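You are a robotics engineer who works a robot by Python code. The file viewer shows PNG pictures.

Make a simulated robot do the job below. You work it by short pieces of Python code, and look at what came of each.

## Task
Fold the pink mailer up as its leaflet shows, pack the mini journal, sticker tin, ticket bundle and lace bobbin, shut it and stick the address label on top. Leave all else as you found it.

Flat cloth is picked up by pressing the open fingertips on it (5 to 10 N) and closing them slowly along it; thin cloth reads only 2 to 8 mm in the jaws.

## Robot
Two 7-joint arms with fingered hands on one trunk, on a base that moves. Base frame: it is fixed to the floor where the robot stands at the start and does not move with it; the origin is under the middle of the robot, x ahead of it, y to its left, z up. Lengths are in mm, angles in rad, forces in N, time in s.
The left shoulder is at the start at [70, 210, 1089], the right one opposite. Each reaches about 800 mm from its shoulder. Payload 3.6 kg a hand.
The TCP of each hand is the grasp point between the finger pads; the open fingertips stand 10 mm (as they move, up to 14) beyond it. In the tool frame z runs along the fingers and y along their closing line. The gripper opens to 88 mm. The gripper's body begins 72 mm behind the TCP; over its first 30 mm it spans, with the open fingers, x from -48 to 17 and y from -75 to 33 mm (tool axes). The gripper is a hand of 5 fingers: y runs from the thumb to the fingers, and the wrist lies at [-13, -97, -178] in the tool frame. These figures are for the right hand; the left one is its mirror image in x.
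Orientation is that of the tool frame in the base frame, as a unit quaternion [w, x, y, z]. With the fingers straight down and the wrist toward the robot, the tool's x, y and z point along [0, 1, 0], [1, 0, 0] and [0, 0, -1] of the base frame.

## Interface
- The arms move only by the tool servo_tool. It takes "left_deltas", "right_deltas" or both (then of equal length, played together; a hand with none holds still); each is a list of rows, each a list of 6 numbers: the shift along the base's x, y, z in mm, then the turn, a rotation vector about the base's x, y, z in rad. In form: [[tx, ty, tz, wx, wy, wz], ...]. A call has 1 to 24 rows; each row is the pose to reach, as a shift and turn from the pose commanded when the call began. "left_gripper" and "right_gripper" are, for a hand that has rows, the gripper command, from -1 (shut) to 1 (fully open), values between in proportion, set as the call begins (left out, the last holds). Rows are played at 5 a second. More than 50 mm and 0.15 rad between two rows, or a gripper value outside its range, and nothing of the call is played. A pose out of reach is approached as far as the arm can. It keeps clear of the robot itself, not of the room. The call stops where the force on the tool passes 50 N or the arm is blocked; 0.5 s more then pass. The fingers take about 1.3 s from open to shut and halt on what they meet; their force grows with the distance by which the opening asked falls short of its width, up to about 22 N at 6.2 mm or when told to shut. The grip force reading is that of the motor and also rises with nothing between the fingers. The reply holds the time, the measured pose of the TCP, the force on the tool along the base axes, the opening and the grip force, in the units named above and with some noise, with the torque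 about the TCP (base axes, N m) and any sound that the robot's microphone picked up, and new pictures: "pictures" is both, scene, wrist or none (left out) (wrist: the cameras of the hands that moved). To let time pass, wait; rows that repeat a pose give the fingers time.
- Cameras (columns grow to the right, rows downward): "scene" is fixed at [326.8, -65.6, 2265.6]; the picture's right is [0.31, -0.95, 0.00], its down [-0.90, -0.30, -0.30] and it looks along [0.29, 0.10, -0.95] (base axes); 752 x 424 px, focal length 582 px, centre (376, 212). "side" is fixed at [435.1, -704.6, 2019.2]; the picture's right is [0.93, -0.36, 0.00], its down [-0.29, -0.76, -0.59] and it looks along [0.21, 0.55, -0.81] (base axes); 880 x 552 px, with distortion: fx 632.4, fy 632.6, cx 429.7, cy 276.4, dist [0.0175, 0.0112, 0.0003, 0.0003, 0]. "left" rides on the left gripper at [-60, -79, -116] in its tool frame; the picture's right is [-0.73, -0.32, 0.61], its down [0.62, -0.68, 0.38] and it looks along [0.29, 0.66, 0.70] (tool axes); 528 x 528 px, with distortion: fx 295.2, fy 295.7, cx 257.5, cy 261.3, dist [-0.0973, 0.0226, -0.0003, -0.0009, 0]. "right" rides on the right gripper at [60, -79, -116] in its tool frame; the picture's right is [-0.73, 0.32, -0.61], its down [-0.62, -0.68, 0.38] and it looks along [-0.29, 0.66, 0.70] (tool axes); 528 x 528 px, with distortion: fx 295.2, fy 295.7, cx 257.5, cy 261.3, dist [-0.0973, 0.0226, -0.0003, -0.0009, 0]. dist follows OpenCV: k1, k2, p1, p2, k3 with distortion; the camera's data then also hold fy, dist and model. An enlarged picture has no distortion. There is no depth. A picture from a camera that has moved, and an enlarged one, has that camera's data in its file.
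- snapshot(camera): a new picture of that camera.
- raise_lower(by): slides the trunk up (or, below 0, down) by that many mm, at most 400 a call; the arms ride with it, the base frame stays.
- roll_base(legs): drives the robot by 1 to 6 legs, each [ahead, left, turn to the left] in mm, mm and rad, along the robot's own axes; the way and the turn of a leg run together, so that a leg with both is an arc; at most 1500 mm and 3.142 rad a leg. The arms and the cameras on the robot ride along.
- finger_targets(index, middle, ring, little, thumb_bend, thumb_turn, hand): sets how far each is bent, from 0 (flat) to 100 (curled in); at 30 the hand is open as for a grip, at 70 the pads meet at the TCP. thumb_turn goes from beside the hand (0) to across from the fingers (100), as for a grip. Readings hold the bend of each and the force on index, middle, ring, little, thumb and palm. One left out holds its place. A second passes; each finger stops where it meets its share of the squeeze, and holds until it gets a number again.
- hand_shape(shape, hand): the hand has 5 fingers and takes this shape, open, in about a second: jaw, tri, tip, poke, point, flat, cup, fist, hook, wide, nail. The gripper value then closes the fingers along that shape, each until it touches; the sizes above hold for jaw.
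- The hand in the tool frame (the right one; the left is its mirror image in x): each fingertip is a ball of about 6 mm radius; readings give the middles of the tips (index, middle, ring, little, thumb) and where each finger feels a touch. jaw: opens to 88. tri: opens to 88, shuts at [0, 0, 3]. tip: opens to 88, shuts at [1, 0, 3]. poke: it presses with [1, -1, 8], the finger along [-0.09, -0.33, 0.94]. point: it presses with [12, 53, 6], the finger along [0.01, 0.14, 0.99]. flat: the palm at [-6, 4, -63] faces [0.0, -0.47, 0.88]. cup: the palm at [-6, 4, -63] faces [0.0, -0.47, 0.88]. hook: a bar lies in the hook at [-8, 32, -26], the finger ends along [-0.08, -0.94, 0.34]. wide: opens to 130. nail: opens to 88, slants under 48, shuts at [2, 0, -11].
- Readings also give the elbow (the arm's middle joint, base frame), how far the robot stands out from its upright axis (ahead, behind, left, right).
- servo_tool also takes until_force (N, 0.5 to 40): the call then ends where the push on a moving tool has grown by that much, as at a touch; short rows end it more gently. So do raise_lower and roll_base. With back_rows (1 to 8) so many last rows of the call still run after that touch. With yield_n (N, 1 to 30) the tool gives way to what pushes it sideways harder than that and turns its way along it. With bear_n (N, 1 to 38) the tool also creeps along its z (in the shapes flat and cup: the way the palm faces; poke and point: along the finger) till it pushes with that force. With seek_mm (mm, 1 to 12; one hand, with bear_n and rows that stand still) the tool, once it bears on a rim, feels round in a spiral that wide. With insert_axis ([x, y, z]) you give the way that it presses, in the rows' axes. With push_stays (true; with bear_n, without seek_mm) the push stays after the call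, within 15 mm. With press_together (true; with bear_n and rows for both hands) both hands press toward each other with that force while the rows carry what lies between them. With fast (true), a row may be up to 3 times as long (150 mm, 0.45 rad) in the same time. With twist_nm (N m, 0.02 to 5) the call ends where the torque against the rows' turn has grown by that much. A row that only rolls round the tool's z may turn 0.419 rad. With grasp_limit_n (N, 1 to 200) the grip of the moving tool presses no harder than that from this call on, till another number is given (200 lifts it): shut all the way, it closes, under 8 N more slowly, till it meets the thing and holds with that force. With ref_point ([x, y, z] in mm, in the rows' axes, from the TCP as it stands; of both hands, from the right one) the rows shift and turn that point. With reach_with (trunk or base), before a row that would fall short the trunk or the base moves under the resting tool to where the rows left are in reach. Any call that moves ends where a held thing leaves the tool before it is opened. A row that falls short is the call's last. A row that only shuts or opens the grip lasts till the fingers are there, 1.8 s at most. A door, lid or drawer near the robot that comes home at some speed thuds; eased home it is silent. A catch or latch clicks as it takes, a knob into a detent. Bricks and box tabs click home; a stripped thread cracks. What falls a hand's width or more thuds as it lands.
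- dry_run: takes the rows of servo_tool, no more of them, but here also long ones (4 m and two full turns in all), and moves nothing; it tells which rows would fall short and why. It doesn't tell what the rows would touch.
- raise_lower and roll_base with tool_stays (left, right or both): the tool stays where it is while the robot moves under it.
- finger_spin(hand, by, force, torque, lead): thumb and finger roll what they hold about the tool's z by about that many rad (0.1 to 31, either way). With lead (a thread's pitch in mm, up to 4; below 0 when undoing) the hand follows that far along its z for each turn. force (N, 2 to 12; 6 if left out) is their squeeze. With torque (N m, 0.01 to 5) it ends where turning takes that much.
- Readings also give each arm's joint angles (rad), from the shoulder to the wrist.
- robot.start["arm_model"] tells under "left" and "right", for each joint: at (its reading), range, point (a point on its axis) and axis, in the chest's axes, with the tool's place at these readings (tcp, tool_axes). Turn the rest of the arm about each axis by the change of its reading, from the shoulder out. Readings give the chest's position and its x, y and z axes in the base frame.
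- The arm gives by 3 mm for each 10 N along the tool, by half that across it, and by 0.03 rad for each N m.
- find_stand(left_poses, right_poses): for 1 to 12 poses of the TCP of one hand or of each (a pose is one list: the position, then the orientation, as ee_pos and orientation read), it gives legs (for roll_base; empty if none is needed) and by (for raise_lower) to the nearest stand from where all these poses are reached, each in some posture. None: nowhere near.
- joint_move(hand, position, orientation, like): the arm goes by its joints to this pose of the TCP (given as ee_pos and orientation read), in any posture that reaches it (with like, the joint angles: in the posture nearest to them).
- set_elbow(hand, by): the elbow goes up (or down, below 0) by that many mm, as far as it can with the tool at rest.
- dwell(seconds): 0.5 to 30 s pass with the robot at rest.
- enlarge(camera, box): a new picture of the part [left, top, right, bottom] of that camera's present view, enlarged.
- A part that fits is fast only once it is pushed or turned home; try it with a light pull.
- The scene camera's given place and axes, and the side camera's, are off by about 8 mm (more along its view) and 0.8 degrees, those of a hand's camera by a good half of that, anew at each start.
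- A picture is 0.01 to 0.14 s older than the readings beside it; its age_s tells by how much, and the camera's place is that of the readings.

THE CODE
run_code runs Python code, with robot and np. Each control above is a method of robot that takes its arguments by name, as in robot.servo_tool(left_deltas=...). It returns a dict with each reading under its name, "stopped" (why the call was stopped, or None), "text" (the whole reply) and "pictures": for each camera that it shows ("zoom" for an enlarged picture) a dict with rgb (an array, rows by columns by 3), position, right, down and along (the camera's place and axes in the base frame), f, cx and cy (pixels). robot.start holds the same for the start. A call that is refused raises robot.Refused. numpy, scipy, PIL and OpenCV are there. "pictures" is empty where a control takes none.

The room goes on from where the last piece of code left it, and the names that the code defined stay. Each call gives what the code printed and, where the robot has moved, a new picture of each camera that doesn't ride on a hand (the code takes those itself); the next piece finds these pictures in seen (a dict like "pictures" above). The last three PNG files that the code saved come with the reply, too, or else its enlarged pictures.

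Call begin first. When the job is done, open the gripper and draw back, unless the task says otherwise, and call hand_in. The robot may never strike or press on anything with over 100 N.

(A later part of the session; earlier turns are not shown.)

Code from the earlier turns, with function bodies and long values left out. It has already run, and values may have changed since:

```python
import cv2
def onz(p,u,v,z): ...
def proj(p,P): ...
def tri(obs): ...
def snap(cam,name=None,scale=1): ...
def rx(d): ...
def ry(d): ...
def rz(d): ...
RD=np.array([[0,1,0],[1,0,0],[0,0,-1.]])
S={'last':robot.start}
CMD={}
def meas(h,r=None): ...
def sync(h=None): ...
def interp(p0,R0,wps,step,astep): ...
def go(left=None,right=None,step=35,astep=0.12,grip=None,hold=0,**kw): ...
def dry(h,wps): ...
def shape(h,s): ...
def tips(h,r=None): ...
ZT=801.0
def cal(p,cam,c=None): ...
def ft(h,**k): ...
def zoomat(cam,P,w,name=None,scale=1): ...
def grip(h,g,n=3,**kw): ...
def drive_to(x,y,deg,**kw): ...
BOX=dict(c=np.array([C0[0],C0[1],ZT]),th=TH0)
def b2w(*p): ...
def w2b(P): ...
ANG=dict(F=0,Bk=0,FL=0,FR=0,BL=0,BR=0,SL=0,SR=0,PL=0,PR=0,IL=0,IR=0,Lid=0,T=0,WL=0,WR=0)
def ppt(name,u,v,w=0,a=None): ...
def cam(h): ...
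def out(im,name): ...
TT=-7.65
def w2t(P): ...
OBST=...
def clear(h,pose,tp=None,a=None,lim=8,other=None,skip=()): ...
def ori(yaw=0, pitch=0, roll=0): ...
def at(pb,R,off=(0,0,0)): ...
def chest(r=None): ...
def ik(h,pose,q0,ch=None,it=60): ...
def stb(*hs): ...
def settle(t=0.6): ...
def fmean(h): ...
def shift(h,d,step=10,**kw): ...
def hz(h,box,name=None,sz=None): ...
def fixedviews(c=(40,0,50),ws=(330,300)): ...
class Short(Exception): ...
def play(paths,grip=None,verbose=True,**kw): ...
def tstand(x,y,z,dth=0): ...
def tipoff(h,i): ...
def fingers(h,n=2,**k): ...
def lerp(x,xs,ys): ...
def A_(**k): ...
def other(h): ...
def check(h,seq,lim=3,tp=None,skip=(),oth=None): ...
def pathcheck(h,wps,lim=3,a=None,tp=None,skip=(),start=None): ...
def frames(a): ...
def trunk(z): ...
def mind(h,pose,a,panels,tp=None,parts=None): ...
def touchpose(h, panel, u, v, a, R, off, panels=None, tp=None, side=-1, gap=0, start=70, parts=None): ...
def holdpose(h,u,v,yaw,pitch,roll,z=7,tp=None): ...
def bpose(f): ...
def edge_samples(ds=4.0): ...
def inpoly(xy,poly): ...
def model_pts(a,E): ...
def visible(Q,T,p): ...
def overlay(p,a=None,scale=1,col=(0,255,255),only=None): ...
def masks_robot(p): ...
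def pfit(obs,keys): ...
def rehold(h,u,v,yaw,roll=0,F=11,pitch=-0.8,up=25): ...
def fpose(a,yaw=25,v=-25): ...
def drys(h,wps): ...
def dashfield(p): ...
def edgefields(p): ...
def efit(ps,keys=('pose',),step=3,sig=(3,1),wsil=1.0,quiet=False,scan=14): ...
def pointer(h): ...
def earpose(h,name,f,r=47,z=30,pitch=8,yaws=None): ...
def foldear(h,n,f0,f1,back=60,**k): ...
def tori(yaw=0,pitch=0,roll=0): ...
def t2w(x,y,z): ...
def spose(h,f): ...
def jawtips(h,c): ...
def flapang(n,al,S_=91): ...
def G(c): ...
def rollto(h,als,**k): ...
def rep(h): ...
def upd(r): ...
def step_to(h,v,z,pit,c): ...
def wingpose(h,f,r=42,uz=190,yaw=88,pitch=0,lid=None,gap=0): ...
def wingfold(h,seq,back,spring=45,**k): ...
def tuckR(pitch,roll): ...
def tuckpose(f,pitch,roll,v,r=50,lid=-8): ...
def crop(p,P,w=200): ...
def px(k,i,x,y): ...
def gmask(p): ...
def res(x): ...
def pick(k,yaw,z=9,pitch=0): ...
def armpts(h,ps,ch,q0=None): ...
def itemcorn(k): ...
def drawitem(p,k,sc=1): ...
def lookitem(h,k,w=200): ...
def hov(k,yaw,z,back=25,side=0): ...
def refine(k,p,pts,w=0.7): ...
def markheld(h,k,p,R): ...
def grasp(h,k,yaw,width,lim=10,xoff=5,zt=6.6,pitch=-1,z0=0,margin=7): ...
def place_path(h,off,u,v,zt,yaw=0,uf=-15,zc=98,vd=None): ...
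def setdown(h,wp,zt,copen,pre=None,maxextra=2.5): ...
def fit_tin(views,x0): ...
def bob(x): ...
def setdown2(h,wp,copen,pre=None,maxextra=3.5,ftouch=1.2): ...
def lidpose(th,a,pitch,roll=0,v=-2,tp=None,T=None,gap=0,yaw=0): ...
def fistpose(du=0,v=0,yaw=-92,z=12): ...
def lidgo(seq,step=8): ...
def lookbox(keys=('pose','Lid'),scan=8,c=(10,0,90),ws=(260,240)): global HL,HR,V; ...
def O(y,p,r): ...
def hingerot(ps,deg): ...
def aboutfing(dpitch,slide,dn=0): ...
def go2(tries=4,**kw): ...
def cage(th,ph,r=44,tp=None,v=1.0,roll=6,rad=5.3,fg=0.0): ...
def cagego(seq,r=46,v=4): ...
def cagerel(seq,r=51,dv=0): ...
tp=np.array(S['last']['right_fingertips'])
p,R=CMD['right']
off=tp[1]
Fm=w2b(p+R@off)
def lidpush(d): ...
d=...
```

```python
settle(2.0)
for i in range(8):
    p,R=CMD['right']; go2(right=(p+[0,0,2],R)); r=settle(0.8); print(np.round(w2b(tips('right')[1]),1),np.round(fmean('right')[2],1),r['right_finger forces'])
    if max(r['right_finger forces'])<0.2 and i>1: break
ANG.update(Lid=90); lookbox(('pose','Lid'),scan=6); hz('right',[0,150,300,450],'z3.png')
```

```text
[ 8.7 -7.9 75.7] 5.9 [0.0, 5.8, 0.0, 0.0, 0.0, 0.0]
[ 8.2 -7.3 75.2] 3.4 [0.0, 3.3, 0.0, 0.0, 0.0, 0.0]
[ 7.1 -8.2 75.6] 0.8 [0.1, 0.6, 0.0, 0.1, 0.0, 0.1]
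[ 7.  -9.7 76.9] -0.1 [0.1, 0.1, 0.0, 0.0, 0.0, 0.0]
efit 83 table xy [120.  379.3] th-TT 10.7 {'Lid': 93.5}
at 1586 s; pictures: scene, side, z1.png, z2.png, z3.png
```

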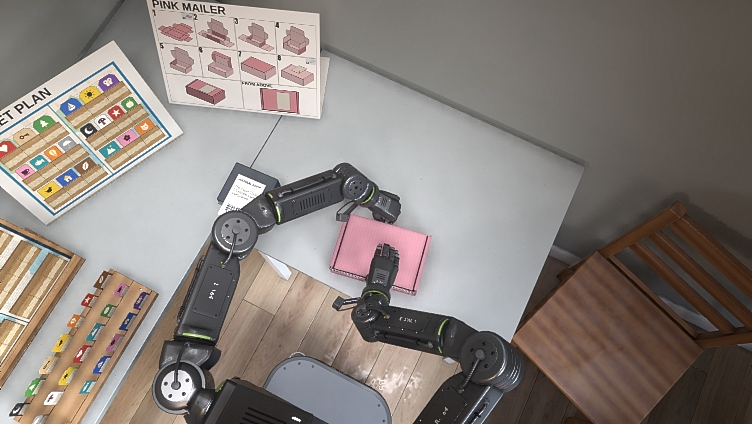

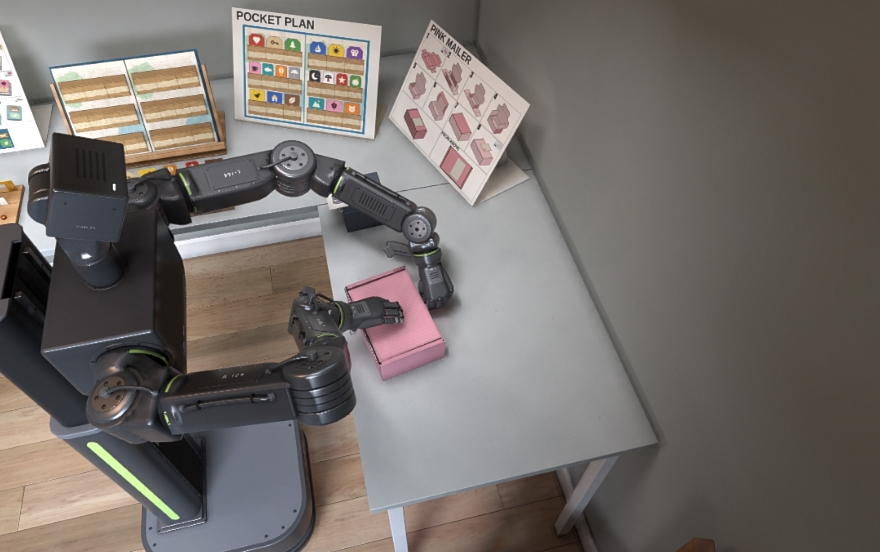

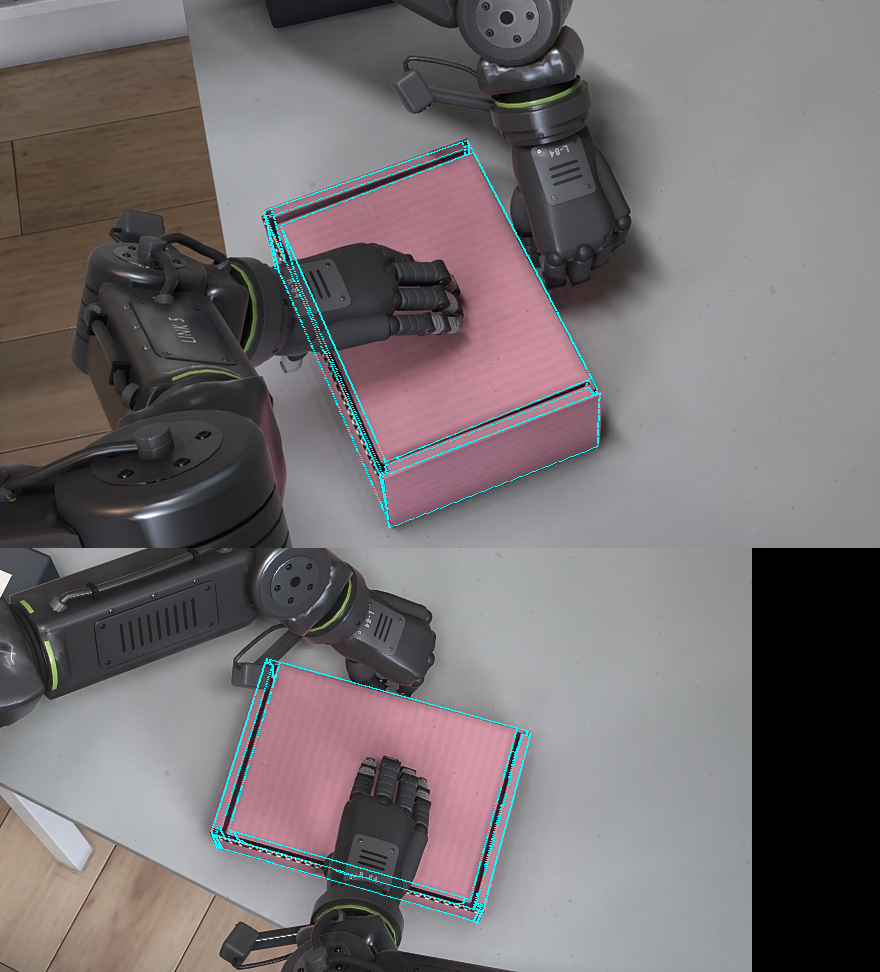

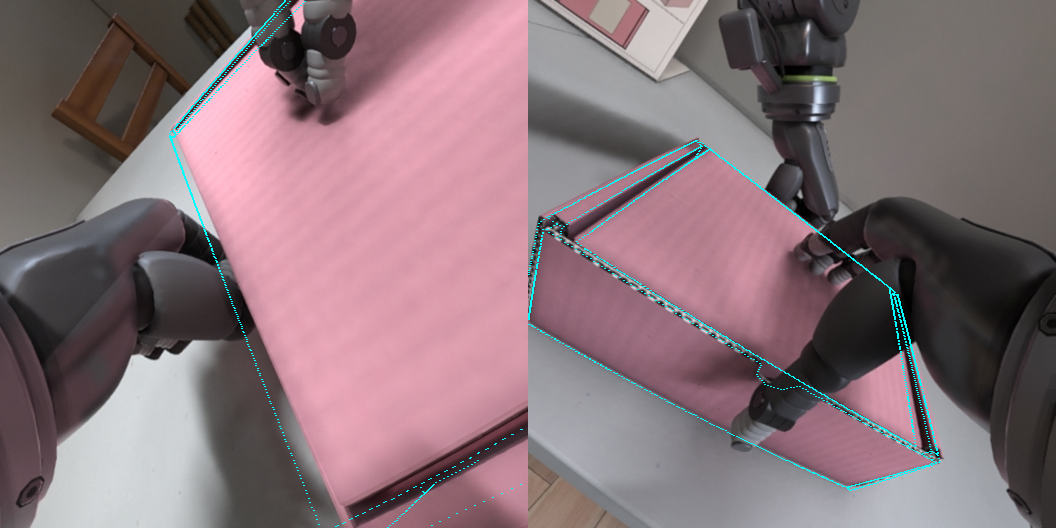

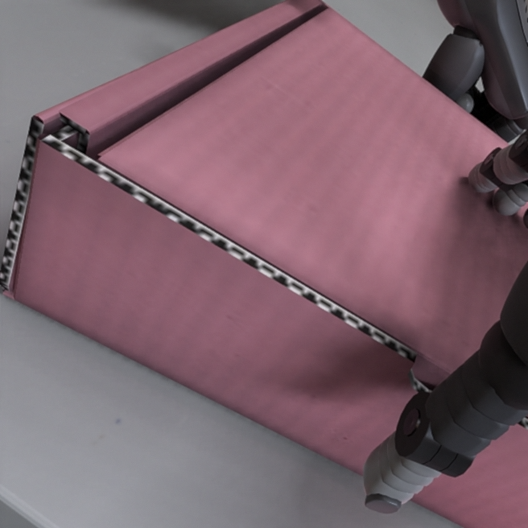

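```python
shift('right',(0,0,70),step=15)
wr=[at((-40,-150,150),ori(15,-5)),at((-40,-260,150),ori(25,0))]; print(drys('right',wr)); 
shift('left',(15,0,0),step=8); shift('left',(0,0,110),step=25)
go(right=wr); shape('right','jaw')
wl=[at((120,150,160),ori(-85,0))]; print(drys('left',wl)); go(left=wl); shape('left','jaw')
settle(10)
V=fixedviews((0,0,50),(200,180)); HL=cam('left'); HR=cam('right'); efit(V+[HL,HR],('pose','Lid'),scan=5); out(V[0]['rgb'],'z1.png')
LZ=[zoomat('side',t2w(85,745,70),146,'z2.png'),zoomat('scene',t2w(85,745,70),125,'z3.png')]
```

```text
every row is in reach
every row is in reach
efit -1118 table xy [119.6 379.3] th-TT 10.6 {'Lid': 92.5}
at 1606 s; pictures: scene, side, z1.png, z2.png, z3.png
```

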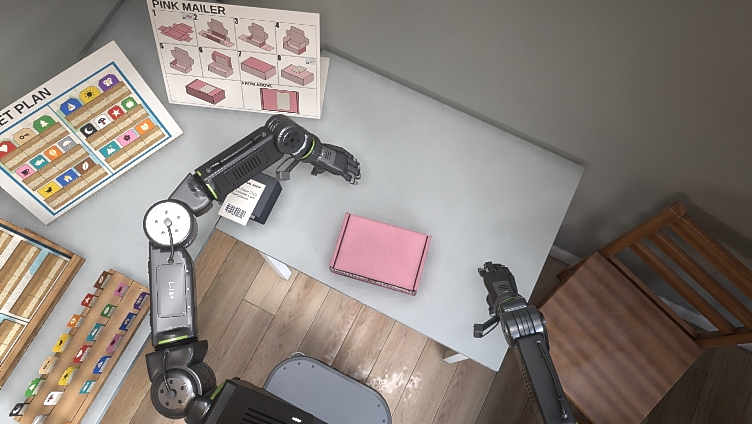

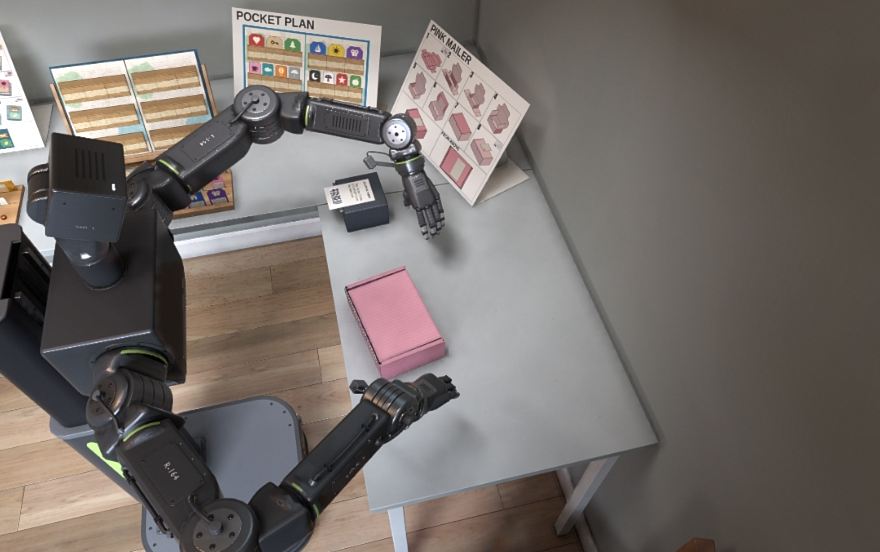

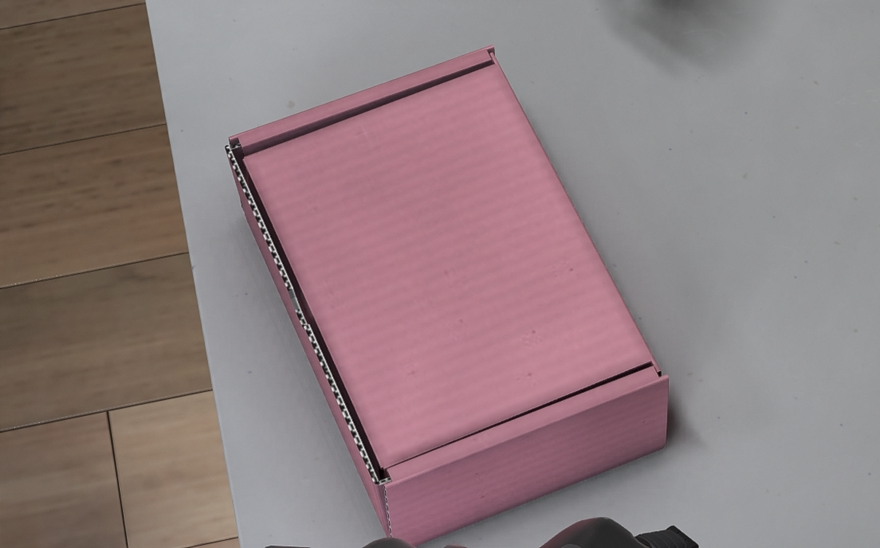

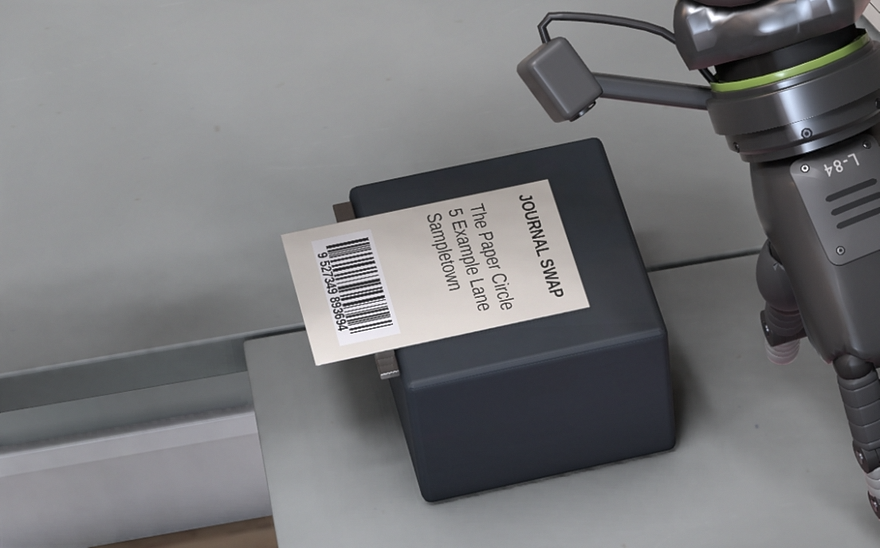

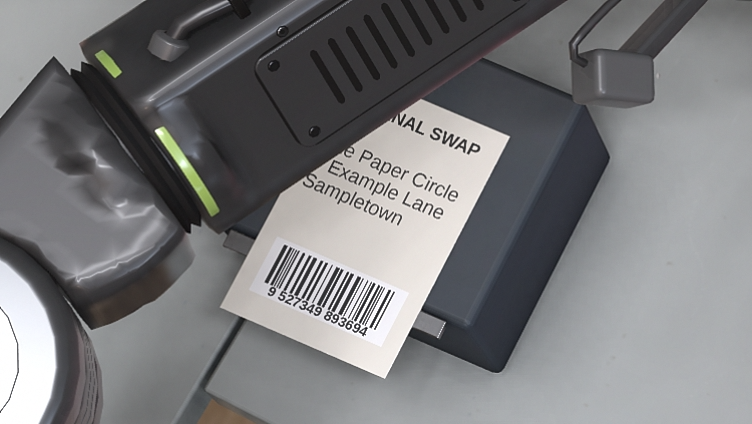

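```python
LB={}
for k,a,b in (('fl',(281,235),(220,307)),('fr',(316,365),(386,378)),('br',(590,307),(510,136)),('bar_r_front',(381,374),(439,337)),('bar_r_back',(398,371),(446,322)),('body_fr_bottom',(427,501),(498,372))):
    P,e=tri([(LZ[0],*a),(LZ[1],*b)]); LB[k]=w2t(P); print(k,np.round(LB[k],1),np.round(e,1))
zL=np.mean([LB[k][2] for k in('fl','fr','br')]); LB['bl']=w2t(onz(LZ[0],548,179,ZT+zL)); print(LB['bl'])
print('width',np.linalg.norm(LB['fl']-LB['fr']),'len',np.linalg.norm(LB['br']-LB['fr']),'ang',np.degrees(np.arctan2(*(LB['br']-LB['fr'])[1::-1])))
for k,a in (('top fr',(406,385)),('top fl',(352,188)),('top br',(664,332)),('top bl',(598,139))): print(k,np.round(w2t(onz(LZ[0],*a,ZT+zL-1)),1))
pl=robot.enlarge(camera='side',box=[400,130,500,193])['pictures']['zoom']; out(pl['rgb'],'z1.png')
pl2=robot.enlarge(camera='scene',box=[225,65,330,124])['pictures']['zoom']; out(pl2['rgb'],'z2.png')
```

```text
fl [ 21.9 781.5  74.3] [0.2 0.2]
fr [ 26.3 704.8  75.7] [0.1 0.1]
br [140.2 712.1  74.7] [0.1 0.1]
bar_r_front [ 51.3 694.4  75.2] [0.1 0.1]
bar_r_back [ 58.2 695.4  74.3] [0.1 0.1]
body_fr_bottom [ 61.1 687.8   0.4] [0.3 0.3]
[136.024 788.162  74.915]
width 76.82043929361247 len 114.12476050440519 ang 3.690459140161422
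top fr [ 60.4 687.5  73.9]
top fl [ 54.8 802.4  73.9]
top br [167.4 692.5  73.9]
top bl [160.9 807.8  73.9]
at 1606 s; pictures: z1.png, z2.png
```

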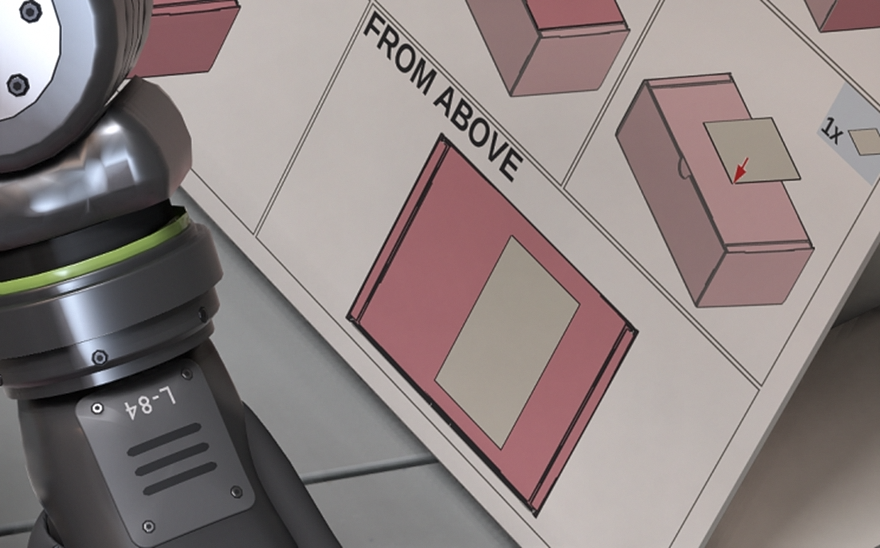

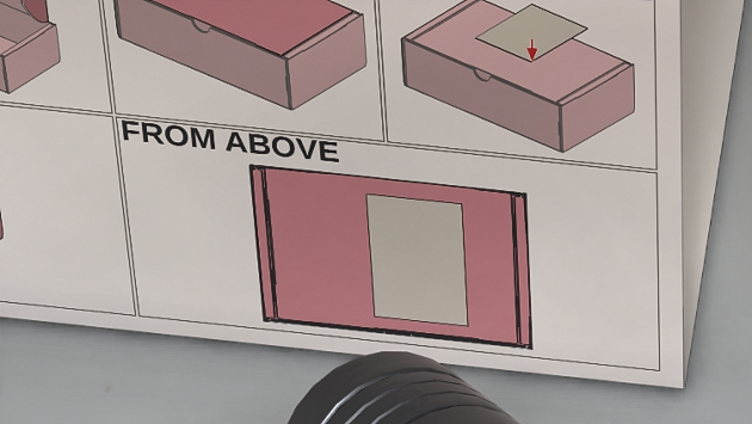

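```python
Hm=cv2.getPerspectiveTransform(np.float32([(250,165),(526,194),(532,348),(263,320)]),np.float32([(72.5,109),(72.5,-109),(-72.5,-109),(-72.5,109)]))
q=cv2.perspectiveTransform(np.float32([[(366,194),(462,204),(468,326),(374,317)]]),Hm)[0]; print(np.round(q,1),q.mean(0))
Hm=cv2.getPerspectiveTransform(np.float32([(443,134),(638,331),(536,515),(347,317)]),np.float32([(72.5,109),(72.5,-109),(-72.5,-109),(-72.5,109)]))
q=cv2.perspectiveTransform(np.float32([[(512,235),(580,304),(501,450),(435,381)]]),Hm)[0]; print(np.round(q,1),q.mean(0))
sc=cal(snap('scene'),'scene'); sd=cal(snap('side'),'side')
for a in ((283,113),(215,228),(140,345),(100,408)): print('scene',a,np.round(w2t(onz(sc,*a,ZT))))
for a in ((318,206),(160,234),(0,260),(233,208),(230,165)): print('side',a,np.round(w2t(onz(sd,*a,ZT))))
print(np.round(w2t(onz(LZ[0],243,338,ZT))),np.round(w2t(onz(LZ[0],0,376,ZT))))
def labelR(head,pitch): return rz(TT+head)@ry(pitch)@RD
LC=(LB['fl']+LB['fr'])/2; LA=3.5
def lpinch(head=25,pitch=-75,depth=12,side=0,dz=0):
    R=labelR(head,pitch); P=t2w(*(LC+rz(LA)@[depth,side,dz])); return (P-R@[0.5,0,3],R)
def lplace(head=25,pitch=-77):
    R=labelR(head-LA+BOX['th']-TT,pitch); return at((-45,-19,90),R)
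for st in ((-480,400,1105,0),(-480,400,1000,0),(-480,400,1000,20),(-520,400,1000,20),(-520,400,1105,20),(-450,420,1050,25),(-550,450,1000,10)):
    ch=tstand(*st); o=[]
    for ps in (lpinch(),lplace()):
        best=min((ik('right',ps,q0,ch,it=120) for q0 in ([0.5,0.5,-1,1.9,-1.2,-0.8,1.6],[0.5,0.3,-0.3,1.6,0,0.5,0.5],S['last']['right_joint angles'])),key=lambda x:x[1]-x[2])
        q,e,m,P=best; o.append((int(e),round(float(m),2),np.round(w2t(P[3])).tolist(),np.round(q,1).tolist()))
    print(st,o)
```

```text
[[ 57.   18.3]
 [ 57.1 -57.7]
 [-57.7 -57.7]
 [-58.4  18.4]] [ -0.517 -19.676]
[[ 56.7  18.3]
 [ 56.7 -57.6]
 [-58.1 -58.2]
 [-58.   17.3]] [ -0.657 -20.038]
scene (283, 113) [361. 800.   0.]
scene (215, 228) [ -4. 796.   0.]
scene (140, 345) [-340.  805.    0.]
scene (100, 408) [-505.  809.   -0.]
side (318, 206) [ -1. 794.   0.]
side (160, 234) [-400.  788.    0.]
side (0, 260) [-771.  789.    0.]
side (233, 208) [-217.  836.    0.]
side (230, 165) [-217.  999.    0.]
[ -2. 798.   0.] [-107.  799.    0.]
(-480, 400, 1105, 0) [(167, 0.0, [-216.0, 336.0, 117.0], [0.8, -0.4, -1.6, 0.7, -1.3, -1.1, 2.0]), (0, 0.68, [-345.0, 116.0, 13.0], [0.1, 0.3, -0.4, 1.7, -0.0, 0.3, 0.4])]
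(-480, 400, 1000, 0) [(102, 0.0, [-183.0, 336.0, 54.0], [1.0, -0.4, -1.5, 1.0, -1.0, -1.1, 1.8]), (0, 0.52, [-310.0, 97.0, -76.0], [0.3, 0.3, -0.4, 2.0, -0.0, -0.1, 0.5])]
(-480, 400, 1000, 20) [(0, 0.27, [-171.0, 360.0, -17.0], [0.7, -0.1, -1.1, 1.4, -1.3, -1.0, 1.5]), (0, 0.27, [-175.0, -22.0, 130.0], [0.7, 1.3, -1.3, 2.2, -1.2, -1.0, 2.3])]
(-520, 400, 1000, 20) [(0, 0.29, [-187.0, 360.0, 4.0], [0.8, -0.1, -1.1, 1.3, -1.2, -1.0, 1.6]), (0, 0.41, [-205.0, -12.0, 121.0], [0.7, 1.3, -1.2, 2.1, -1.2, -0.9, 2.3])]
(-520, 400, 1105, 20) [(0, 0.23, [-215.0, 372.0, 93.0], [0.7, -0.2, -1.2, 0.9, -1.5, -1.1, 2.0]), (0, 0.66, [-346.0, 119.0, 18.0], [-0.1, 0.4, -0.0, 1.8, 0.0, 0.3, 0.4])]
(-450, 420, 1050, 25) [(0, 0.35, [-175.0, 360.0, -13.0], [0.5, -0.1, -1.0, 1.5, -1.5, -1.0, 1.5]), (0, 0.25, [-186.0, -10.0, 150.0], [-0.4, 1.3, -0.3, 2.3, -1.5, -1.0, 2.4])]
(-550, 450, 1000, 10) [(0, 0.27, [-216.0, 365.0, 28.0], [0.9, -0.1, -1.3, 1.2, -1.1, -1.0, 1.8]), (0, 0.65, [-330.0, 112.0, -48.0], [0.2, 0.6, -0.2, 1.9, 0.1, 0.1, 0.6])]
at 1606 s; pictures: none, as the robot has not moved
```

```python
OBST['table']=([-5,-3,-30],[600,798,0]); OBST['table2']=([-1200,790,-30],[600,1400,0]); OBST['rack']=([-620,830,0],[-200,1010,100]); OBST['disp']=([50,686,0],[170,809,75])
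wl=[(t2w(150,540,300),tori(-70,0)),(t2w(50,480,400),tori(-60,-10))]; wr=[(t2w(130,120,230),tori(35,-5))]
print(drys('left',wl),drys('right',wr))
go(left=wl,right=wr); print(S['last']['left_joint angles'],np.round(w2t(S['last']['left_elbow'])))
p=t2w(-520,400,0); drive_to(p[0],p[1],TT+20)
print(np.round(w2t(chest()[0])),[np.round(w2t(CMD[h][0])) for h in CMD],np.round(w2t(S['last']['left_elbow'])),np.round(w2t(S['last']['right_elbow'])))
```

```text
every row is in reach every row is in reach
[2.377, 0.934, -1.792, 1.826, 2.241, -1.045, -0.131] [-189.  801.  459.]
None [-8.7, 120.7, 0.219] [603.0, 267.0, 510.0, 550.0]
[-521.  398.  315.] [array([-135.,  665.,  400.]), array([ 62., 357., 230.])] [-472.  886.  459.] [-169.   21.  390.]
at 1612 s; pictures: scene, side
```

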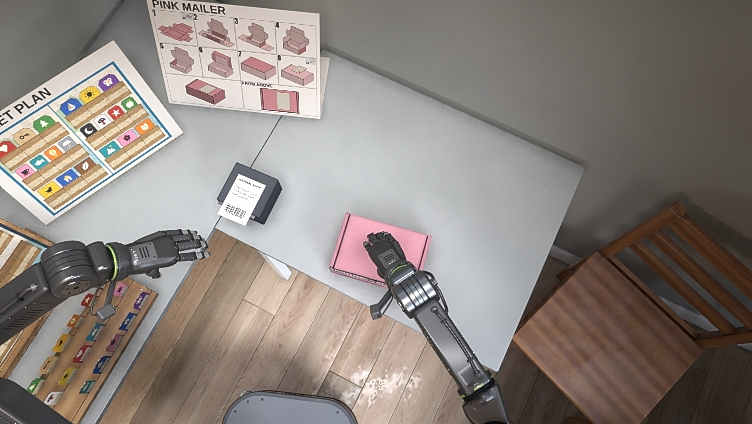

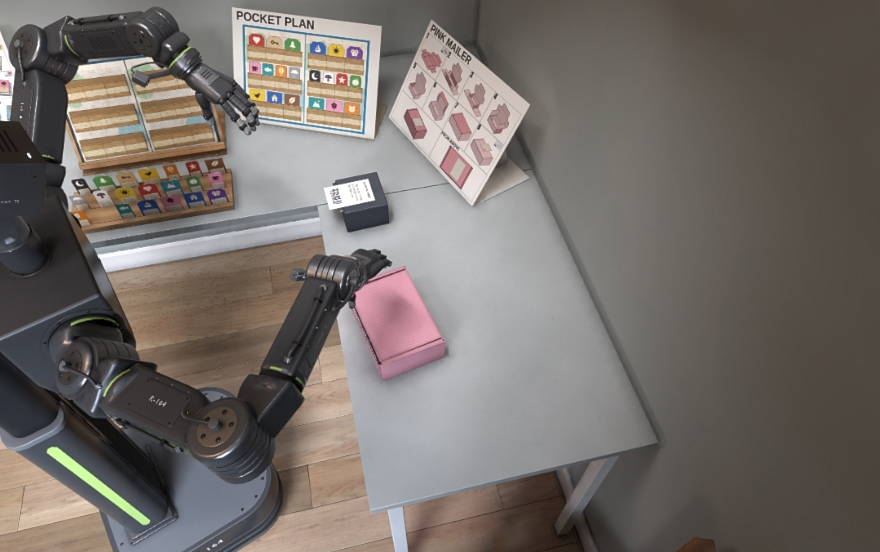

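```python
upd(robot.raise_lower(by=-75.)); settle(); sync(); print(np.round(w2t(chest()[0])),[np.round(w2t(CMD[h][0])) for h in CMD],np.round(w2t(S['last']['left_elbow'])))
shape('right','tip'); grip('right',G(20),n=3); settle(); print(S['last']['right_fingertips'],S['last']['right_joint angles'])
HD,PI=22,-84
pin=lpinch(HD,PI); pre=(pin[0]-pin[1][:,2]*55,pin[1])
wr=[(t2w(30,450,220),rz(TT+50)@ry(-35)@rx(20)@RD),(t2w(10,580,190),rz(TT+35)@ry(-70)@rx(10)@RD),(pre[0]+[0,0,60],pre[1]),pre,pin]
print(pathcheck('right',wr,lim=15)); print(dry('right',wr)[:600])
q=np.array(S['last']['right_joint angles'])
for ps in interp(*CMD['right'],wr,60,0.25):
    q,e,m,P=ik('right',ps,q); print(int(e),round(m,2),np.round(q,1),'elbow',np.round(w2t(P[3])))
```

```text
[-522.  398.  241.] [array([-134.,  667.,  325.]), array([ 60., 357., 157.])] [-469.  887.  386.]
[[0.1, 19.5, 2.6], [-6.4, -2.7, -38.1], [-20.7, -5.8, -45.8], [-30.6, -6.7, -52.0], [-0.3, -20.6, 2.3]] [2.161, 1.131, -2.032, 1.874, 1.756, -0.843, 0.098]
{'thumb-disp': 10.0}
every row is in reach
right fingertips at the last pose, as now bent (base frame): [[598.0, 388.0, 894.0], [557.0, 370.0, 876.0], [553.0, 355.0, 874.0], [550.0, 343.0, 874.0], [593.0, 386.0, 854.0]]
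0 0.59 [ 1.8  1.2 -1.6  1.9  1.7 -0.8  0.2] elbow [-163.   14.  276.]
0 0.54 [ 1.7  1.2 -1.5  2.   1.7 -0.6  0.2] elbow [-163.   13.  259.]
0 0.5 [ 1.6  1.2 -1.4  2.   1.6 -0.4  0.4] elbow [-159.   16.  246.]
0 0.35 [ 1.3  1.1 -1.2  2.2  0.6 -0.5  1.1] elbow [-143.   39.  203.]
0 0.31 [ 1.   0.8 -1.   2.2 -0.1 -0.7  1.3] elbow [-132.   91.  129.]
0 0.4 [ 0.8  0.6 -1.   2.1 -0.6 -0.8  1.4] elbow [-148.  159.   57.]
0 0.55 [ 0.7  0.3 -1.   2.  -0.9 -0.8  1.3] elbow [-176.  230.   16.]
0 0.47 [ 0.6  0.1 -1.   1.7 -1.2 -0.9  1.4] elbow [-205.  294.    2.]
0 0.27 [ 0.7 -0.1 -1.1  1.4 -1.5 -1.   1.6] elbow [-223.  354.   14.]
0 0.26 [ 0.6 -0.1 -1.1  1.2 -1.7 -1.1  1.8] elbow [-239.  352.    3.]
0 0.19 [ 0.8 -0.2 -1.1  0.9 -1.6 -1.1  2. ] elbow [-215.  382.   40.]
at 1618 s; pictures: scene, side
```

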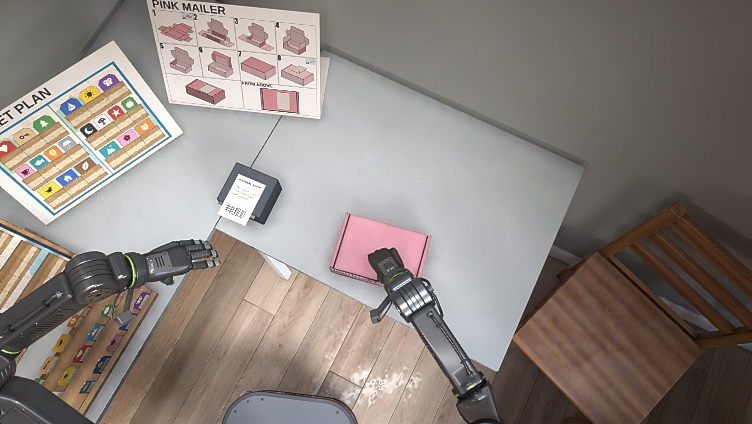

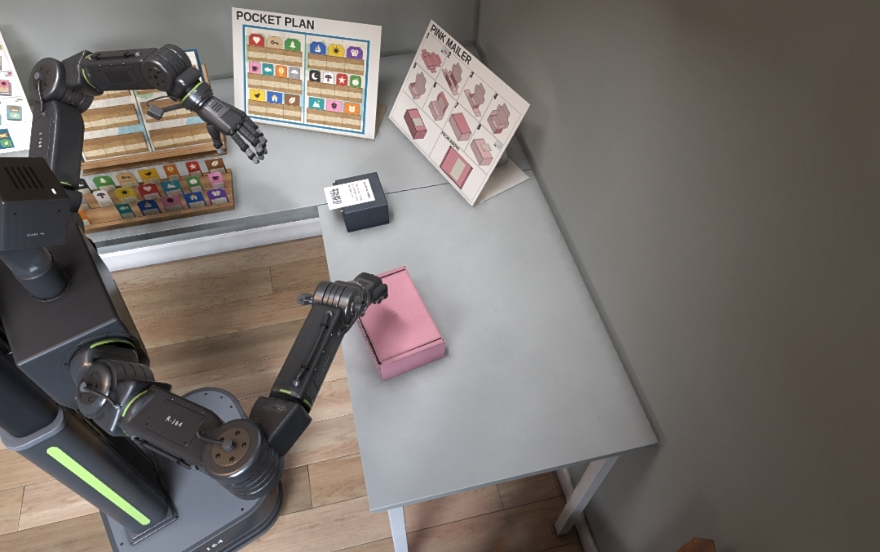

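```python
go(right=wr[:3],step=30); print(np.round(w2t(S['last']['right_elbow'])),S['last']['right_joint angles'])
go(right=pre,step=20); settle(); print(np.round(w2t(S['last']['right_elbow'])),np.round(w2t(meas('right')[0]),1),np.round(w2t(pre[0]),1))
HR=cam('right'); LCORN=np.array([t2w(*LB[k]) for k in ('fl','fr','br','bl')])
im=np.ascontiguousarray(HR['rgb']).copy(); cv2.polylines(im,[np.round(proj(HR,LCORN)).astype('int32')],True,(0,255,255),1); print(np.round(proj(HR,LCORN)))
u,v=proj(HR,LCORN[:2].mean(0)); Z=hz('right',[int(u-90),int(v-90),int(u+90),int(v+90)]); im2=np.ascontiguousarray(Z['rgb']).copy()
for c in np.round(proj(Z,LCORN)).astype(int): cv2.drawMarker(im2,tuple(int(x) for x in c),(0,255,255),cv2.MARKER_CROSS,7,1)
out(np.hstack([im,im2]),'z1.png')
```

```text
[-172.  348.   56.] [0.901, -0.042, -1.36, 1.421, -1.243, -1.306, 1.623]
[-188.  348.   39.] [-17.4 722.6  79. ] [-17.2 721.8  81.1]
[[154. 302.]
 [260. 359.]
 [221. 385.]
 [152. 346.]]
at 1624 s; pictures: scene, side, z1.png
```

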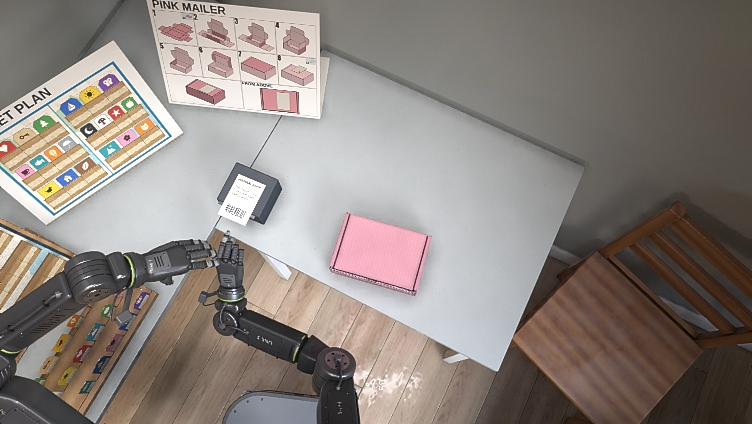

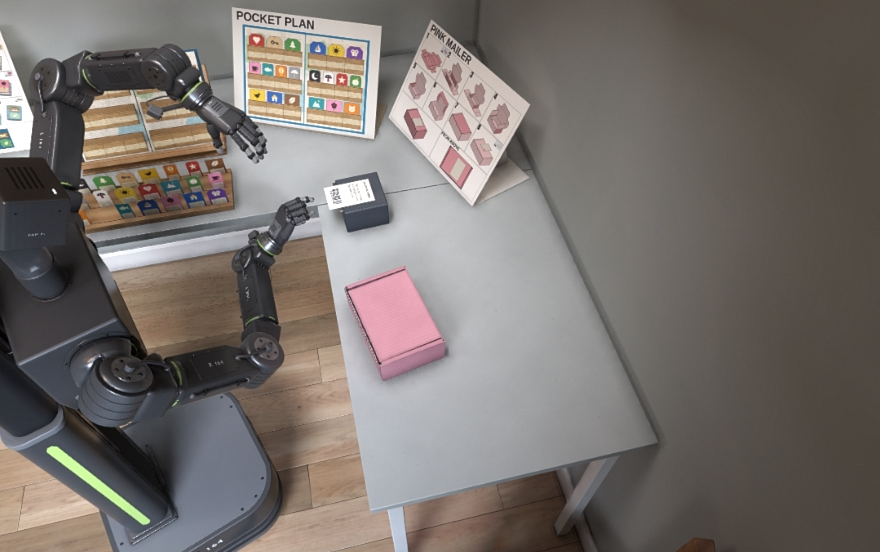

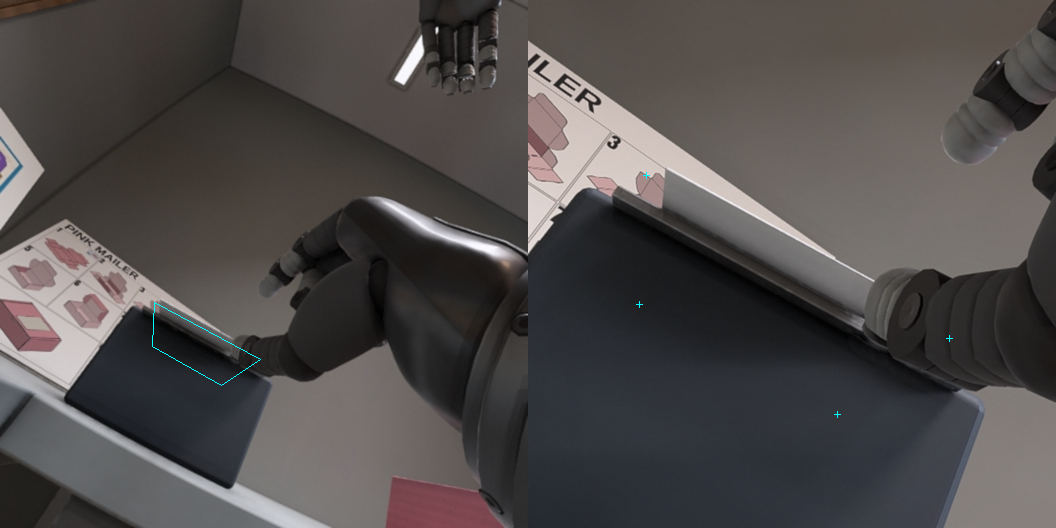

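```python
pin=lpinch(HD,PI,depth=12,side=-1,dz=3.0)
go(right=(pin[0]-pin[1][:,2]*25,pin[1]),step=10); go(right=pin,step=6); settle()
grip('right',G(12),n=3); settle(); print(np.round(w2t(tips('right'))[[0,4]],1),fmean('right'),S['last']['right_finger forces'])
Z=hz('right',[170,210,350,390]); Zs=zoomat('side',t2w(50,743,75),100); Zc=zoomat('scene',t2w(50,743,75),100)
out(Z['rgb'],'z1.png'); out(Zs['rgb'],'z2.png'); out(Zc['rgb'],'z3.png'); print(np.round(proj(Z,LCORN)))
```

```text
[[ 39.  742.9  87.3]
 [ 35.7 740.5  63.9]] [-0.14 -0.18  0.1 ] [0.0, 0.0, 0.0, 0.0, 0.1, 0.0]
[[ 63. 182.]
 [453. 395.]
 [249. 499.]
 [ 13. 368.]]
at 1629 s; pictures: scene, side, z1.png, z2.png, z3.png
```

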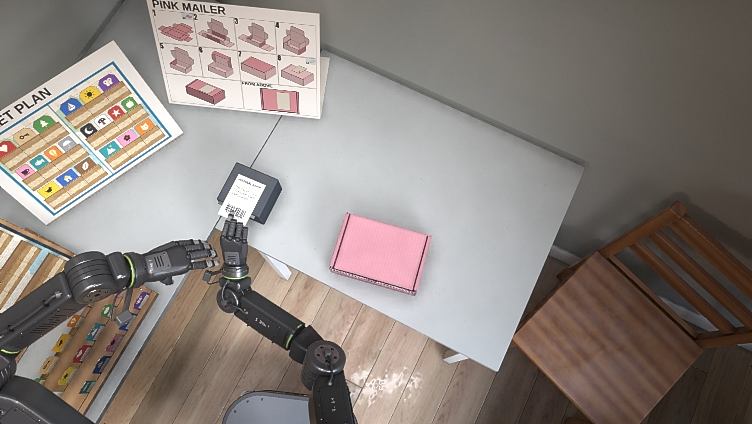

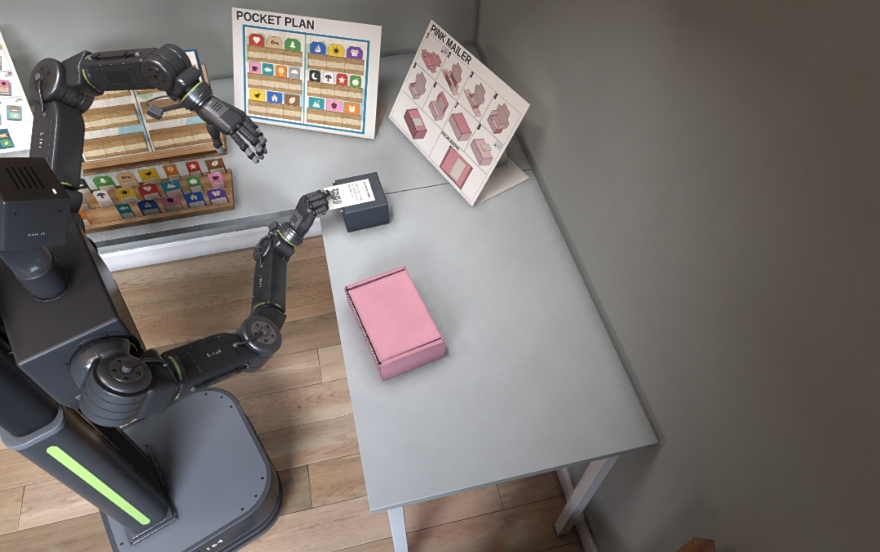

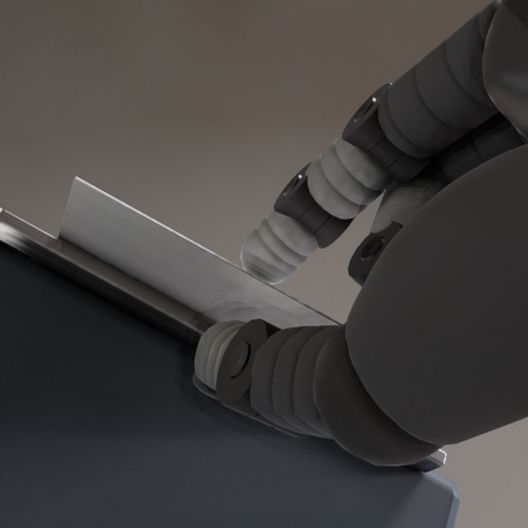

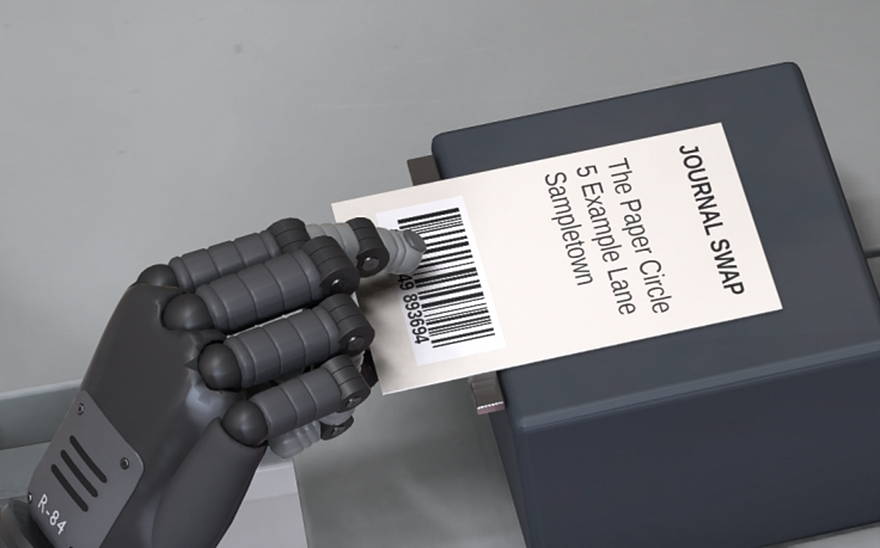

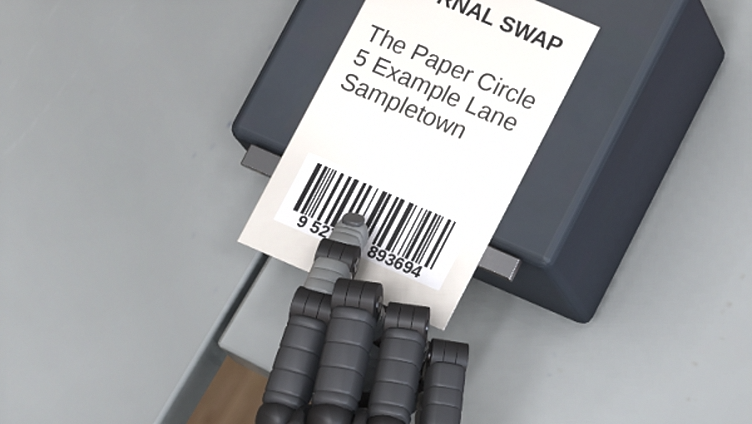

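```python
p,R=CMD['right']; go(right=(p+[0,0,0.8],R))
grip('right',-1,n=6,grasp_limit_n=10); settle(); print(np.round(w2t(tips('right'))[[0,4]],1),np.round(fmean('right'),1),S['last']['right_finger forces'],S['last']['right_touch'],S['last']['right_fingertips'])
a=hz('right',[170,210,350,390])
p,R=CMD['right']; d=rz(TT+LA)@np.array([-0.6,0,0.8])
for s in (2,4,7,10):
    go(right=(p+d*s,R),step=2); settle(); f=fmean('right'); print(s,np.round(f@rz(TT),1),S['last']['right_finger forces'],np.round(w2t(meas('right')[0]),1))
    if np.linalg.norm(f)>8: break
b=hz('right',[170,210,350,390]); out(np.hstack([a['rgb'],b['rgb']]),'z1.png'); Zs=zoomat('side',t2w(70,743,75),120,'z2.png')
```

```text
[[ 37.9 743.7  79.7]
 [ 37.8 742.2  72.1]] [ 0.2 -0.2  0.2] [10.7, 0.0, 0.0, 0.0, 10.3, 0.1] [[1.7, -0.9, 2.2], None, None, None, [0.1, -0.9, 1.2]] [[2.1, 2.1, 3.4], [-6.4, -2.1, -49.1], [-21.3, -5.1, -53.8], [-31.4, -4.7, -59.1], [0.7, -5.5, 3.5]]
2 [0.1 0.3 0.3] [10.8, 0.0, 0.0, 0.0, 10.7, 0.0] [ 33.2 740.5  80.2]
4 [0.4 0.  0.2] [11.3, 0.0, 0.0, 0.0, 11.2, 0.0] [ 32.2 740.1  80.5]
7 [-0.3  0.3  0.2] [11.3, 0.0, 0.0, 0.1, 11.3, 0.0] [ 29.8 741.5  83.8]
10 [-0.   0.3  0.3] [11.0, 0.0, 0.0, 0.0, 10.8, 0.0] [ 28.  741.8  85. ]
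at 1638 s; pictures: scene, side, z1.png, z2.png
```

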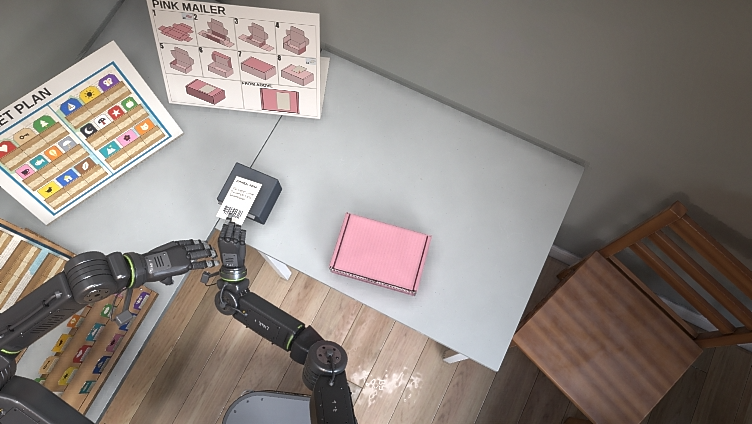

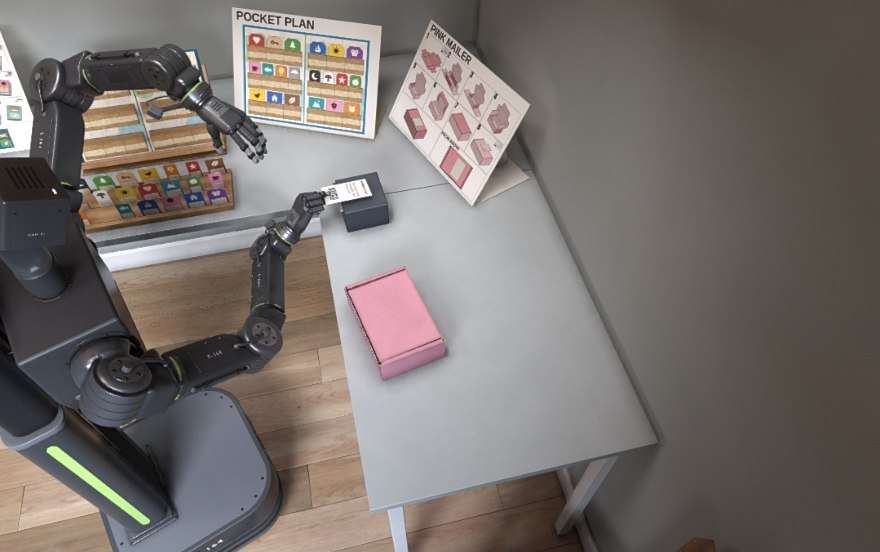

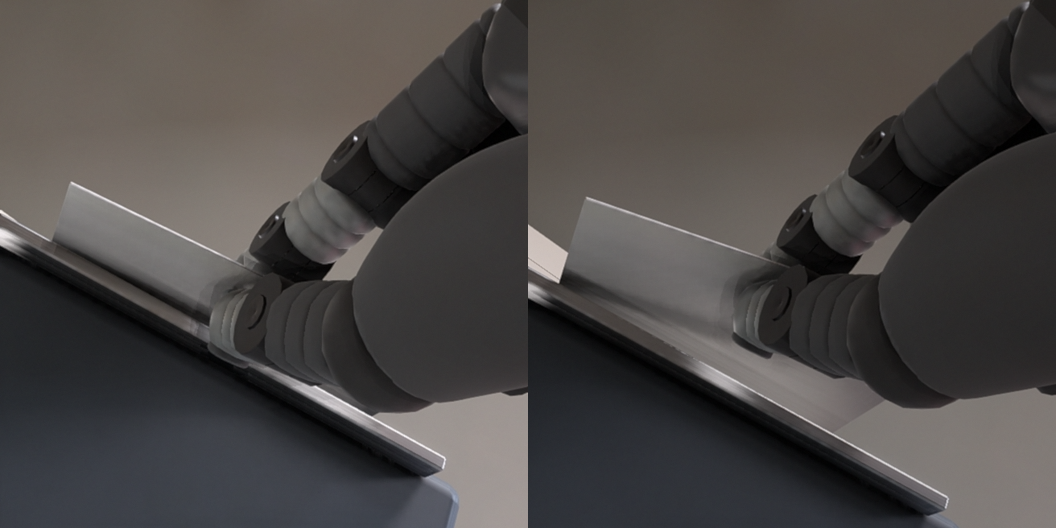

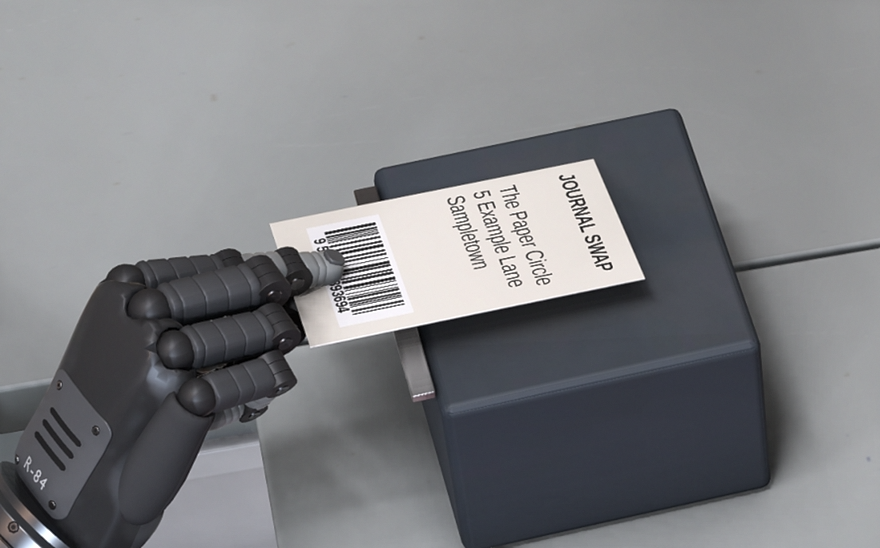

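```python
p,R=CMD['right']; go(right=[(p+[0,0,30],R),(p+rz(TT)@[5,-60,70],R)],step=10); settle(); print(S['last']['right_finger forces'],np.round(w2t(meas('right')[0])))
def lcorners(p,seed):
    # bright quadrilateral around the seed point
    a=np.asarray(p['rgb']).astype(int); u,v=np.round(proj(p,seed)).astype(int)
    warm=(a[...,0]-a[...,2]); lum=a.mean(2)
    return a,(u,v),lum[v,u],warm[v,u]
Cw=CMD['right'][0]+rz(TT+LA)@[48,0,0]
Zs=zoomat('side',Cw,110,'z1.png'); Zc=zoomat('scene',Cw,110,'z2.png'); HR=cam('right'); Z=hz('right',[130,200,390,460],'z3.png'); PR_=meas('right')
```

```text
[10.3, 0.1, 0.0, 0.1, 10.2, 0.0] [ 34. 680. 156.]
at 1641 s; pictures: scene, side, z1.png, z2.png, z3.png
```

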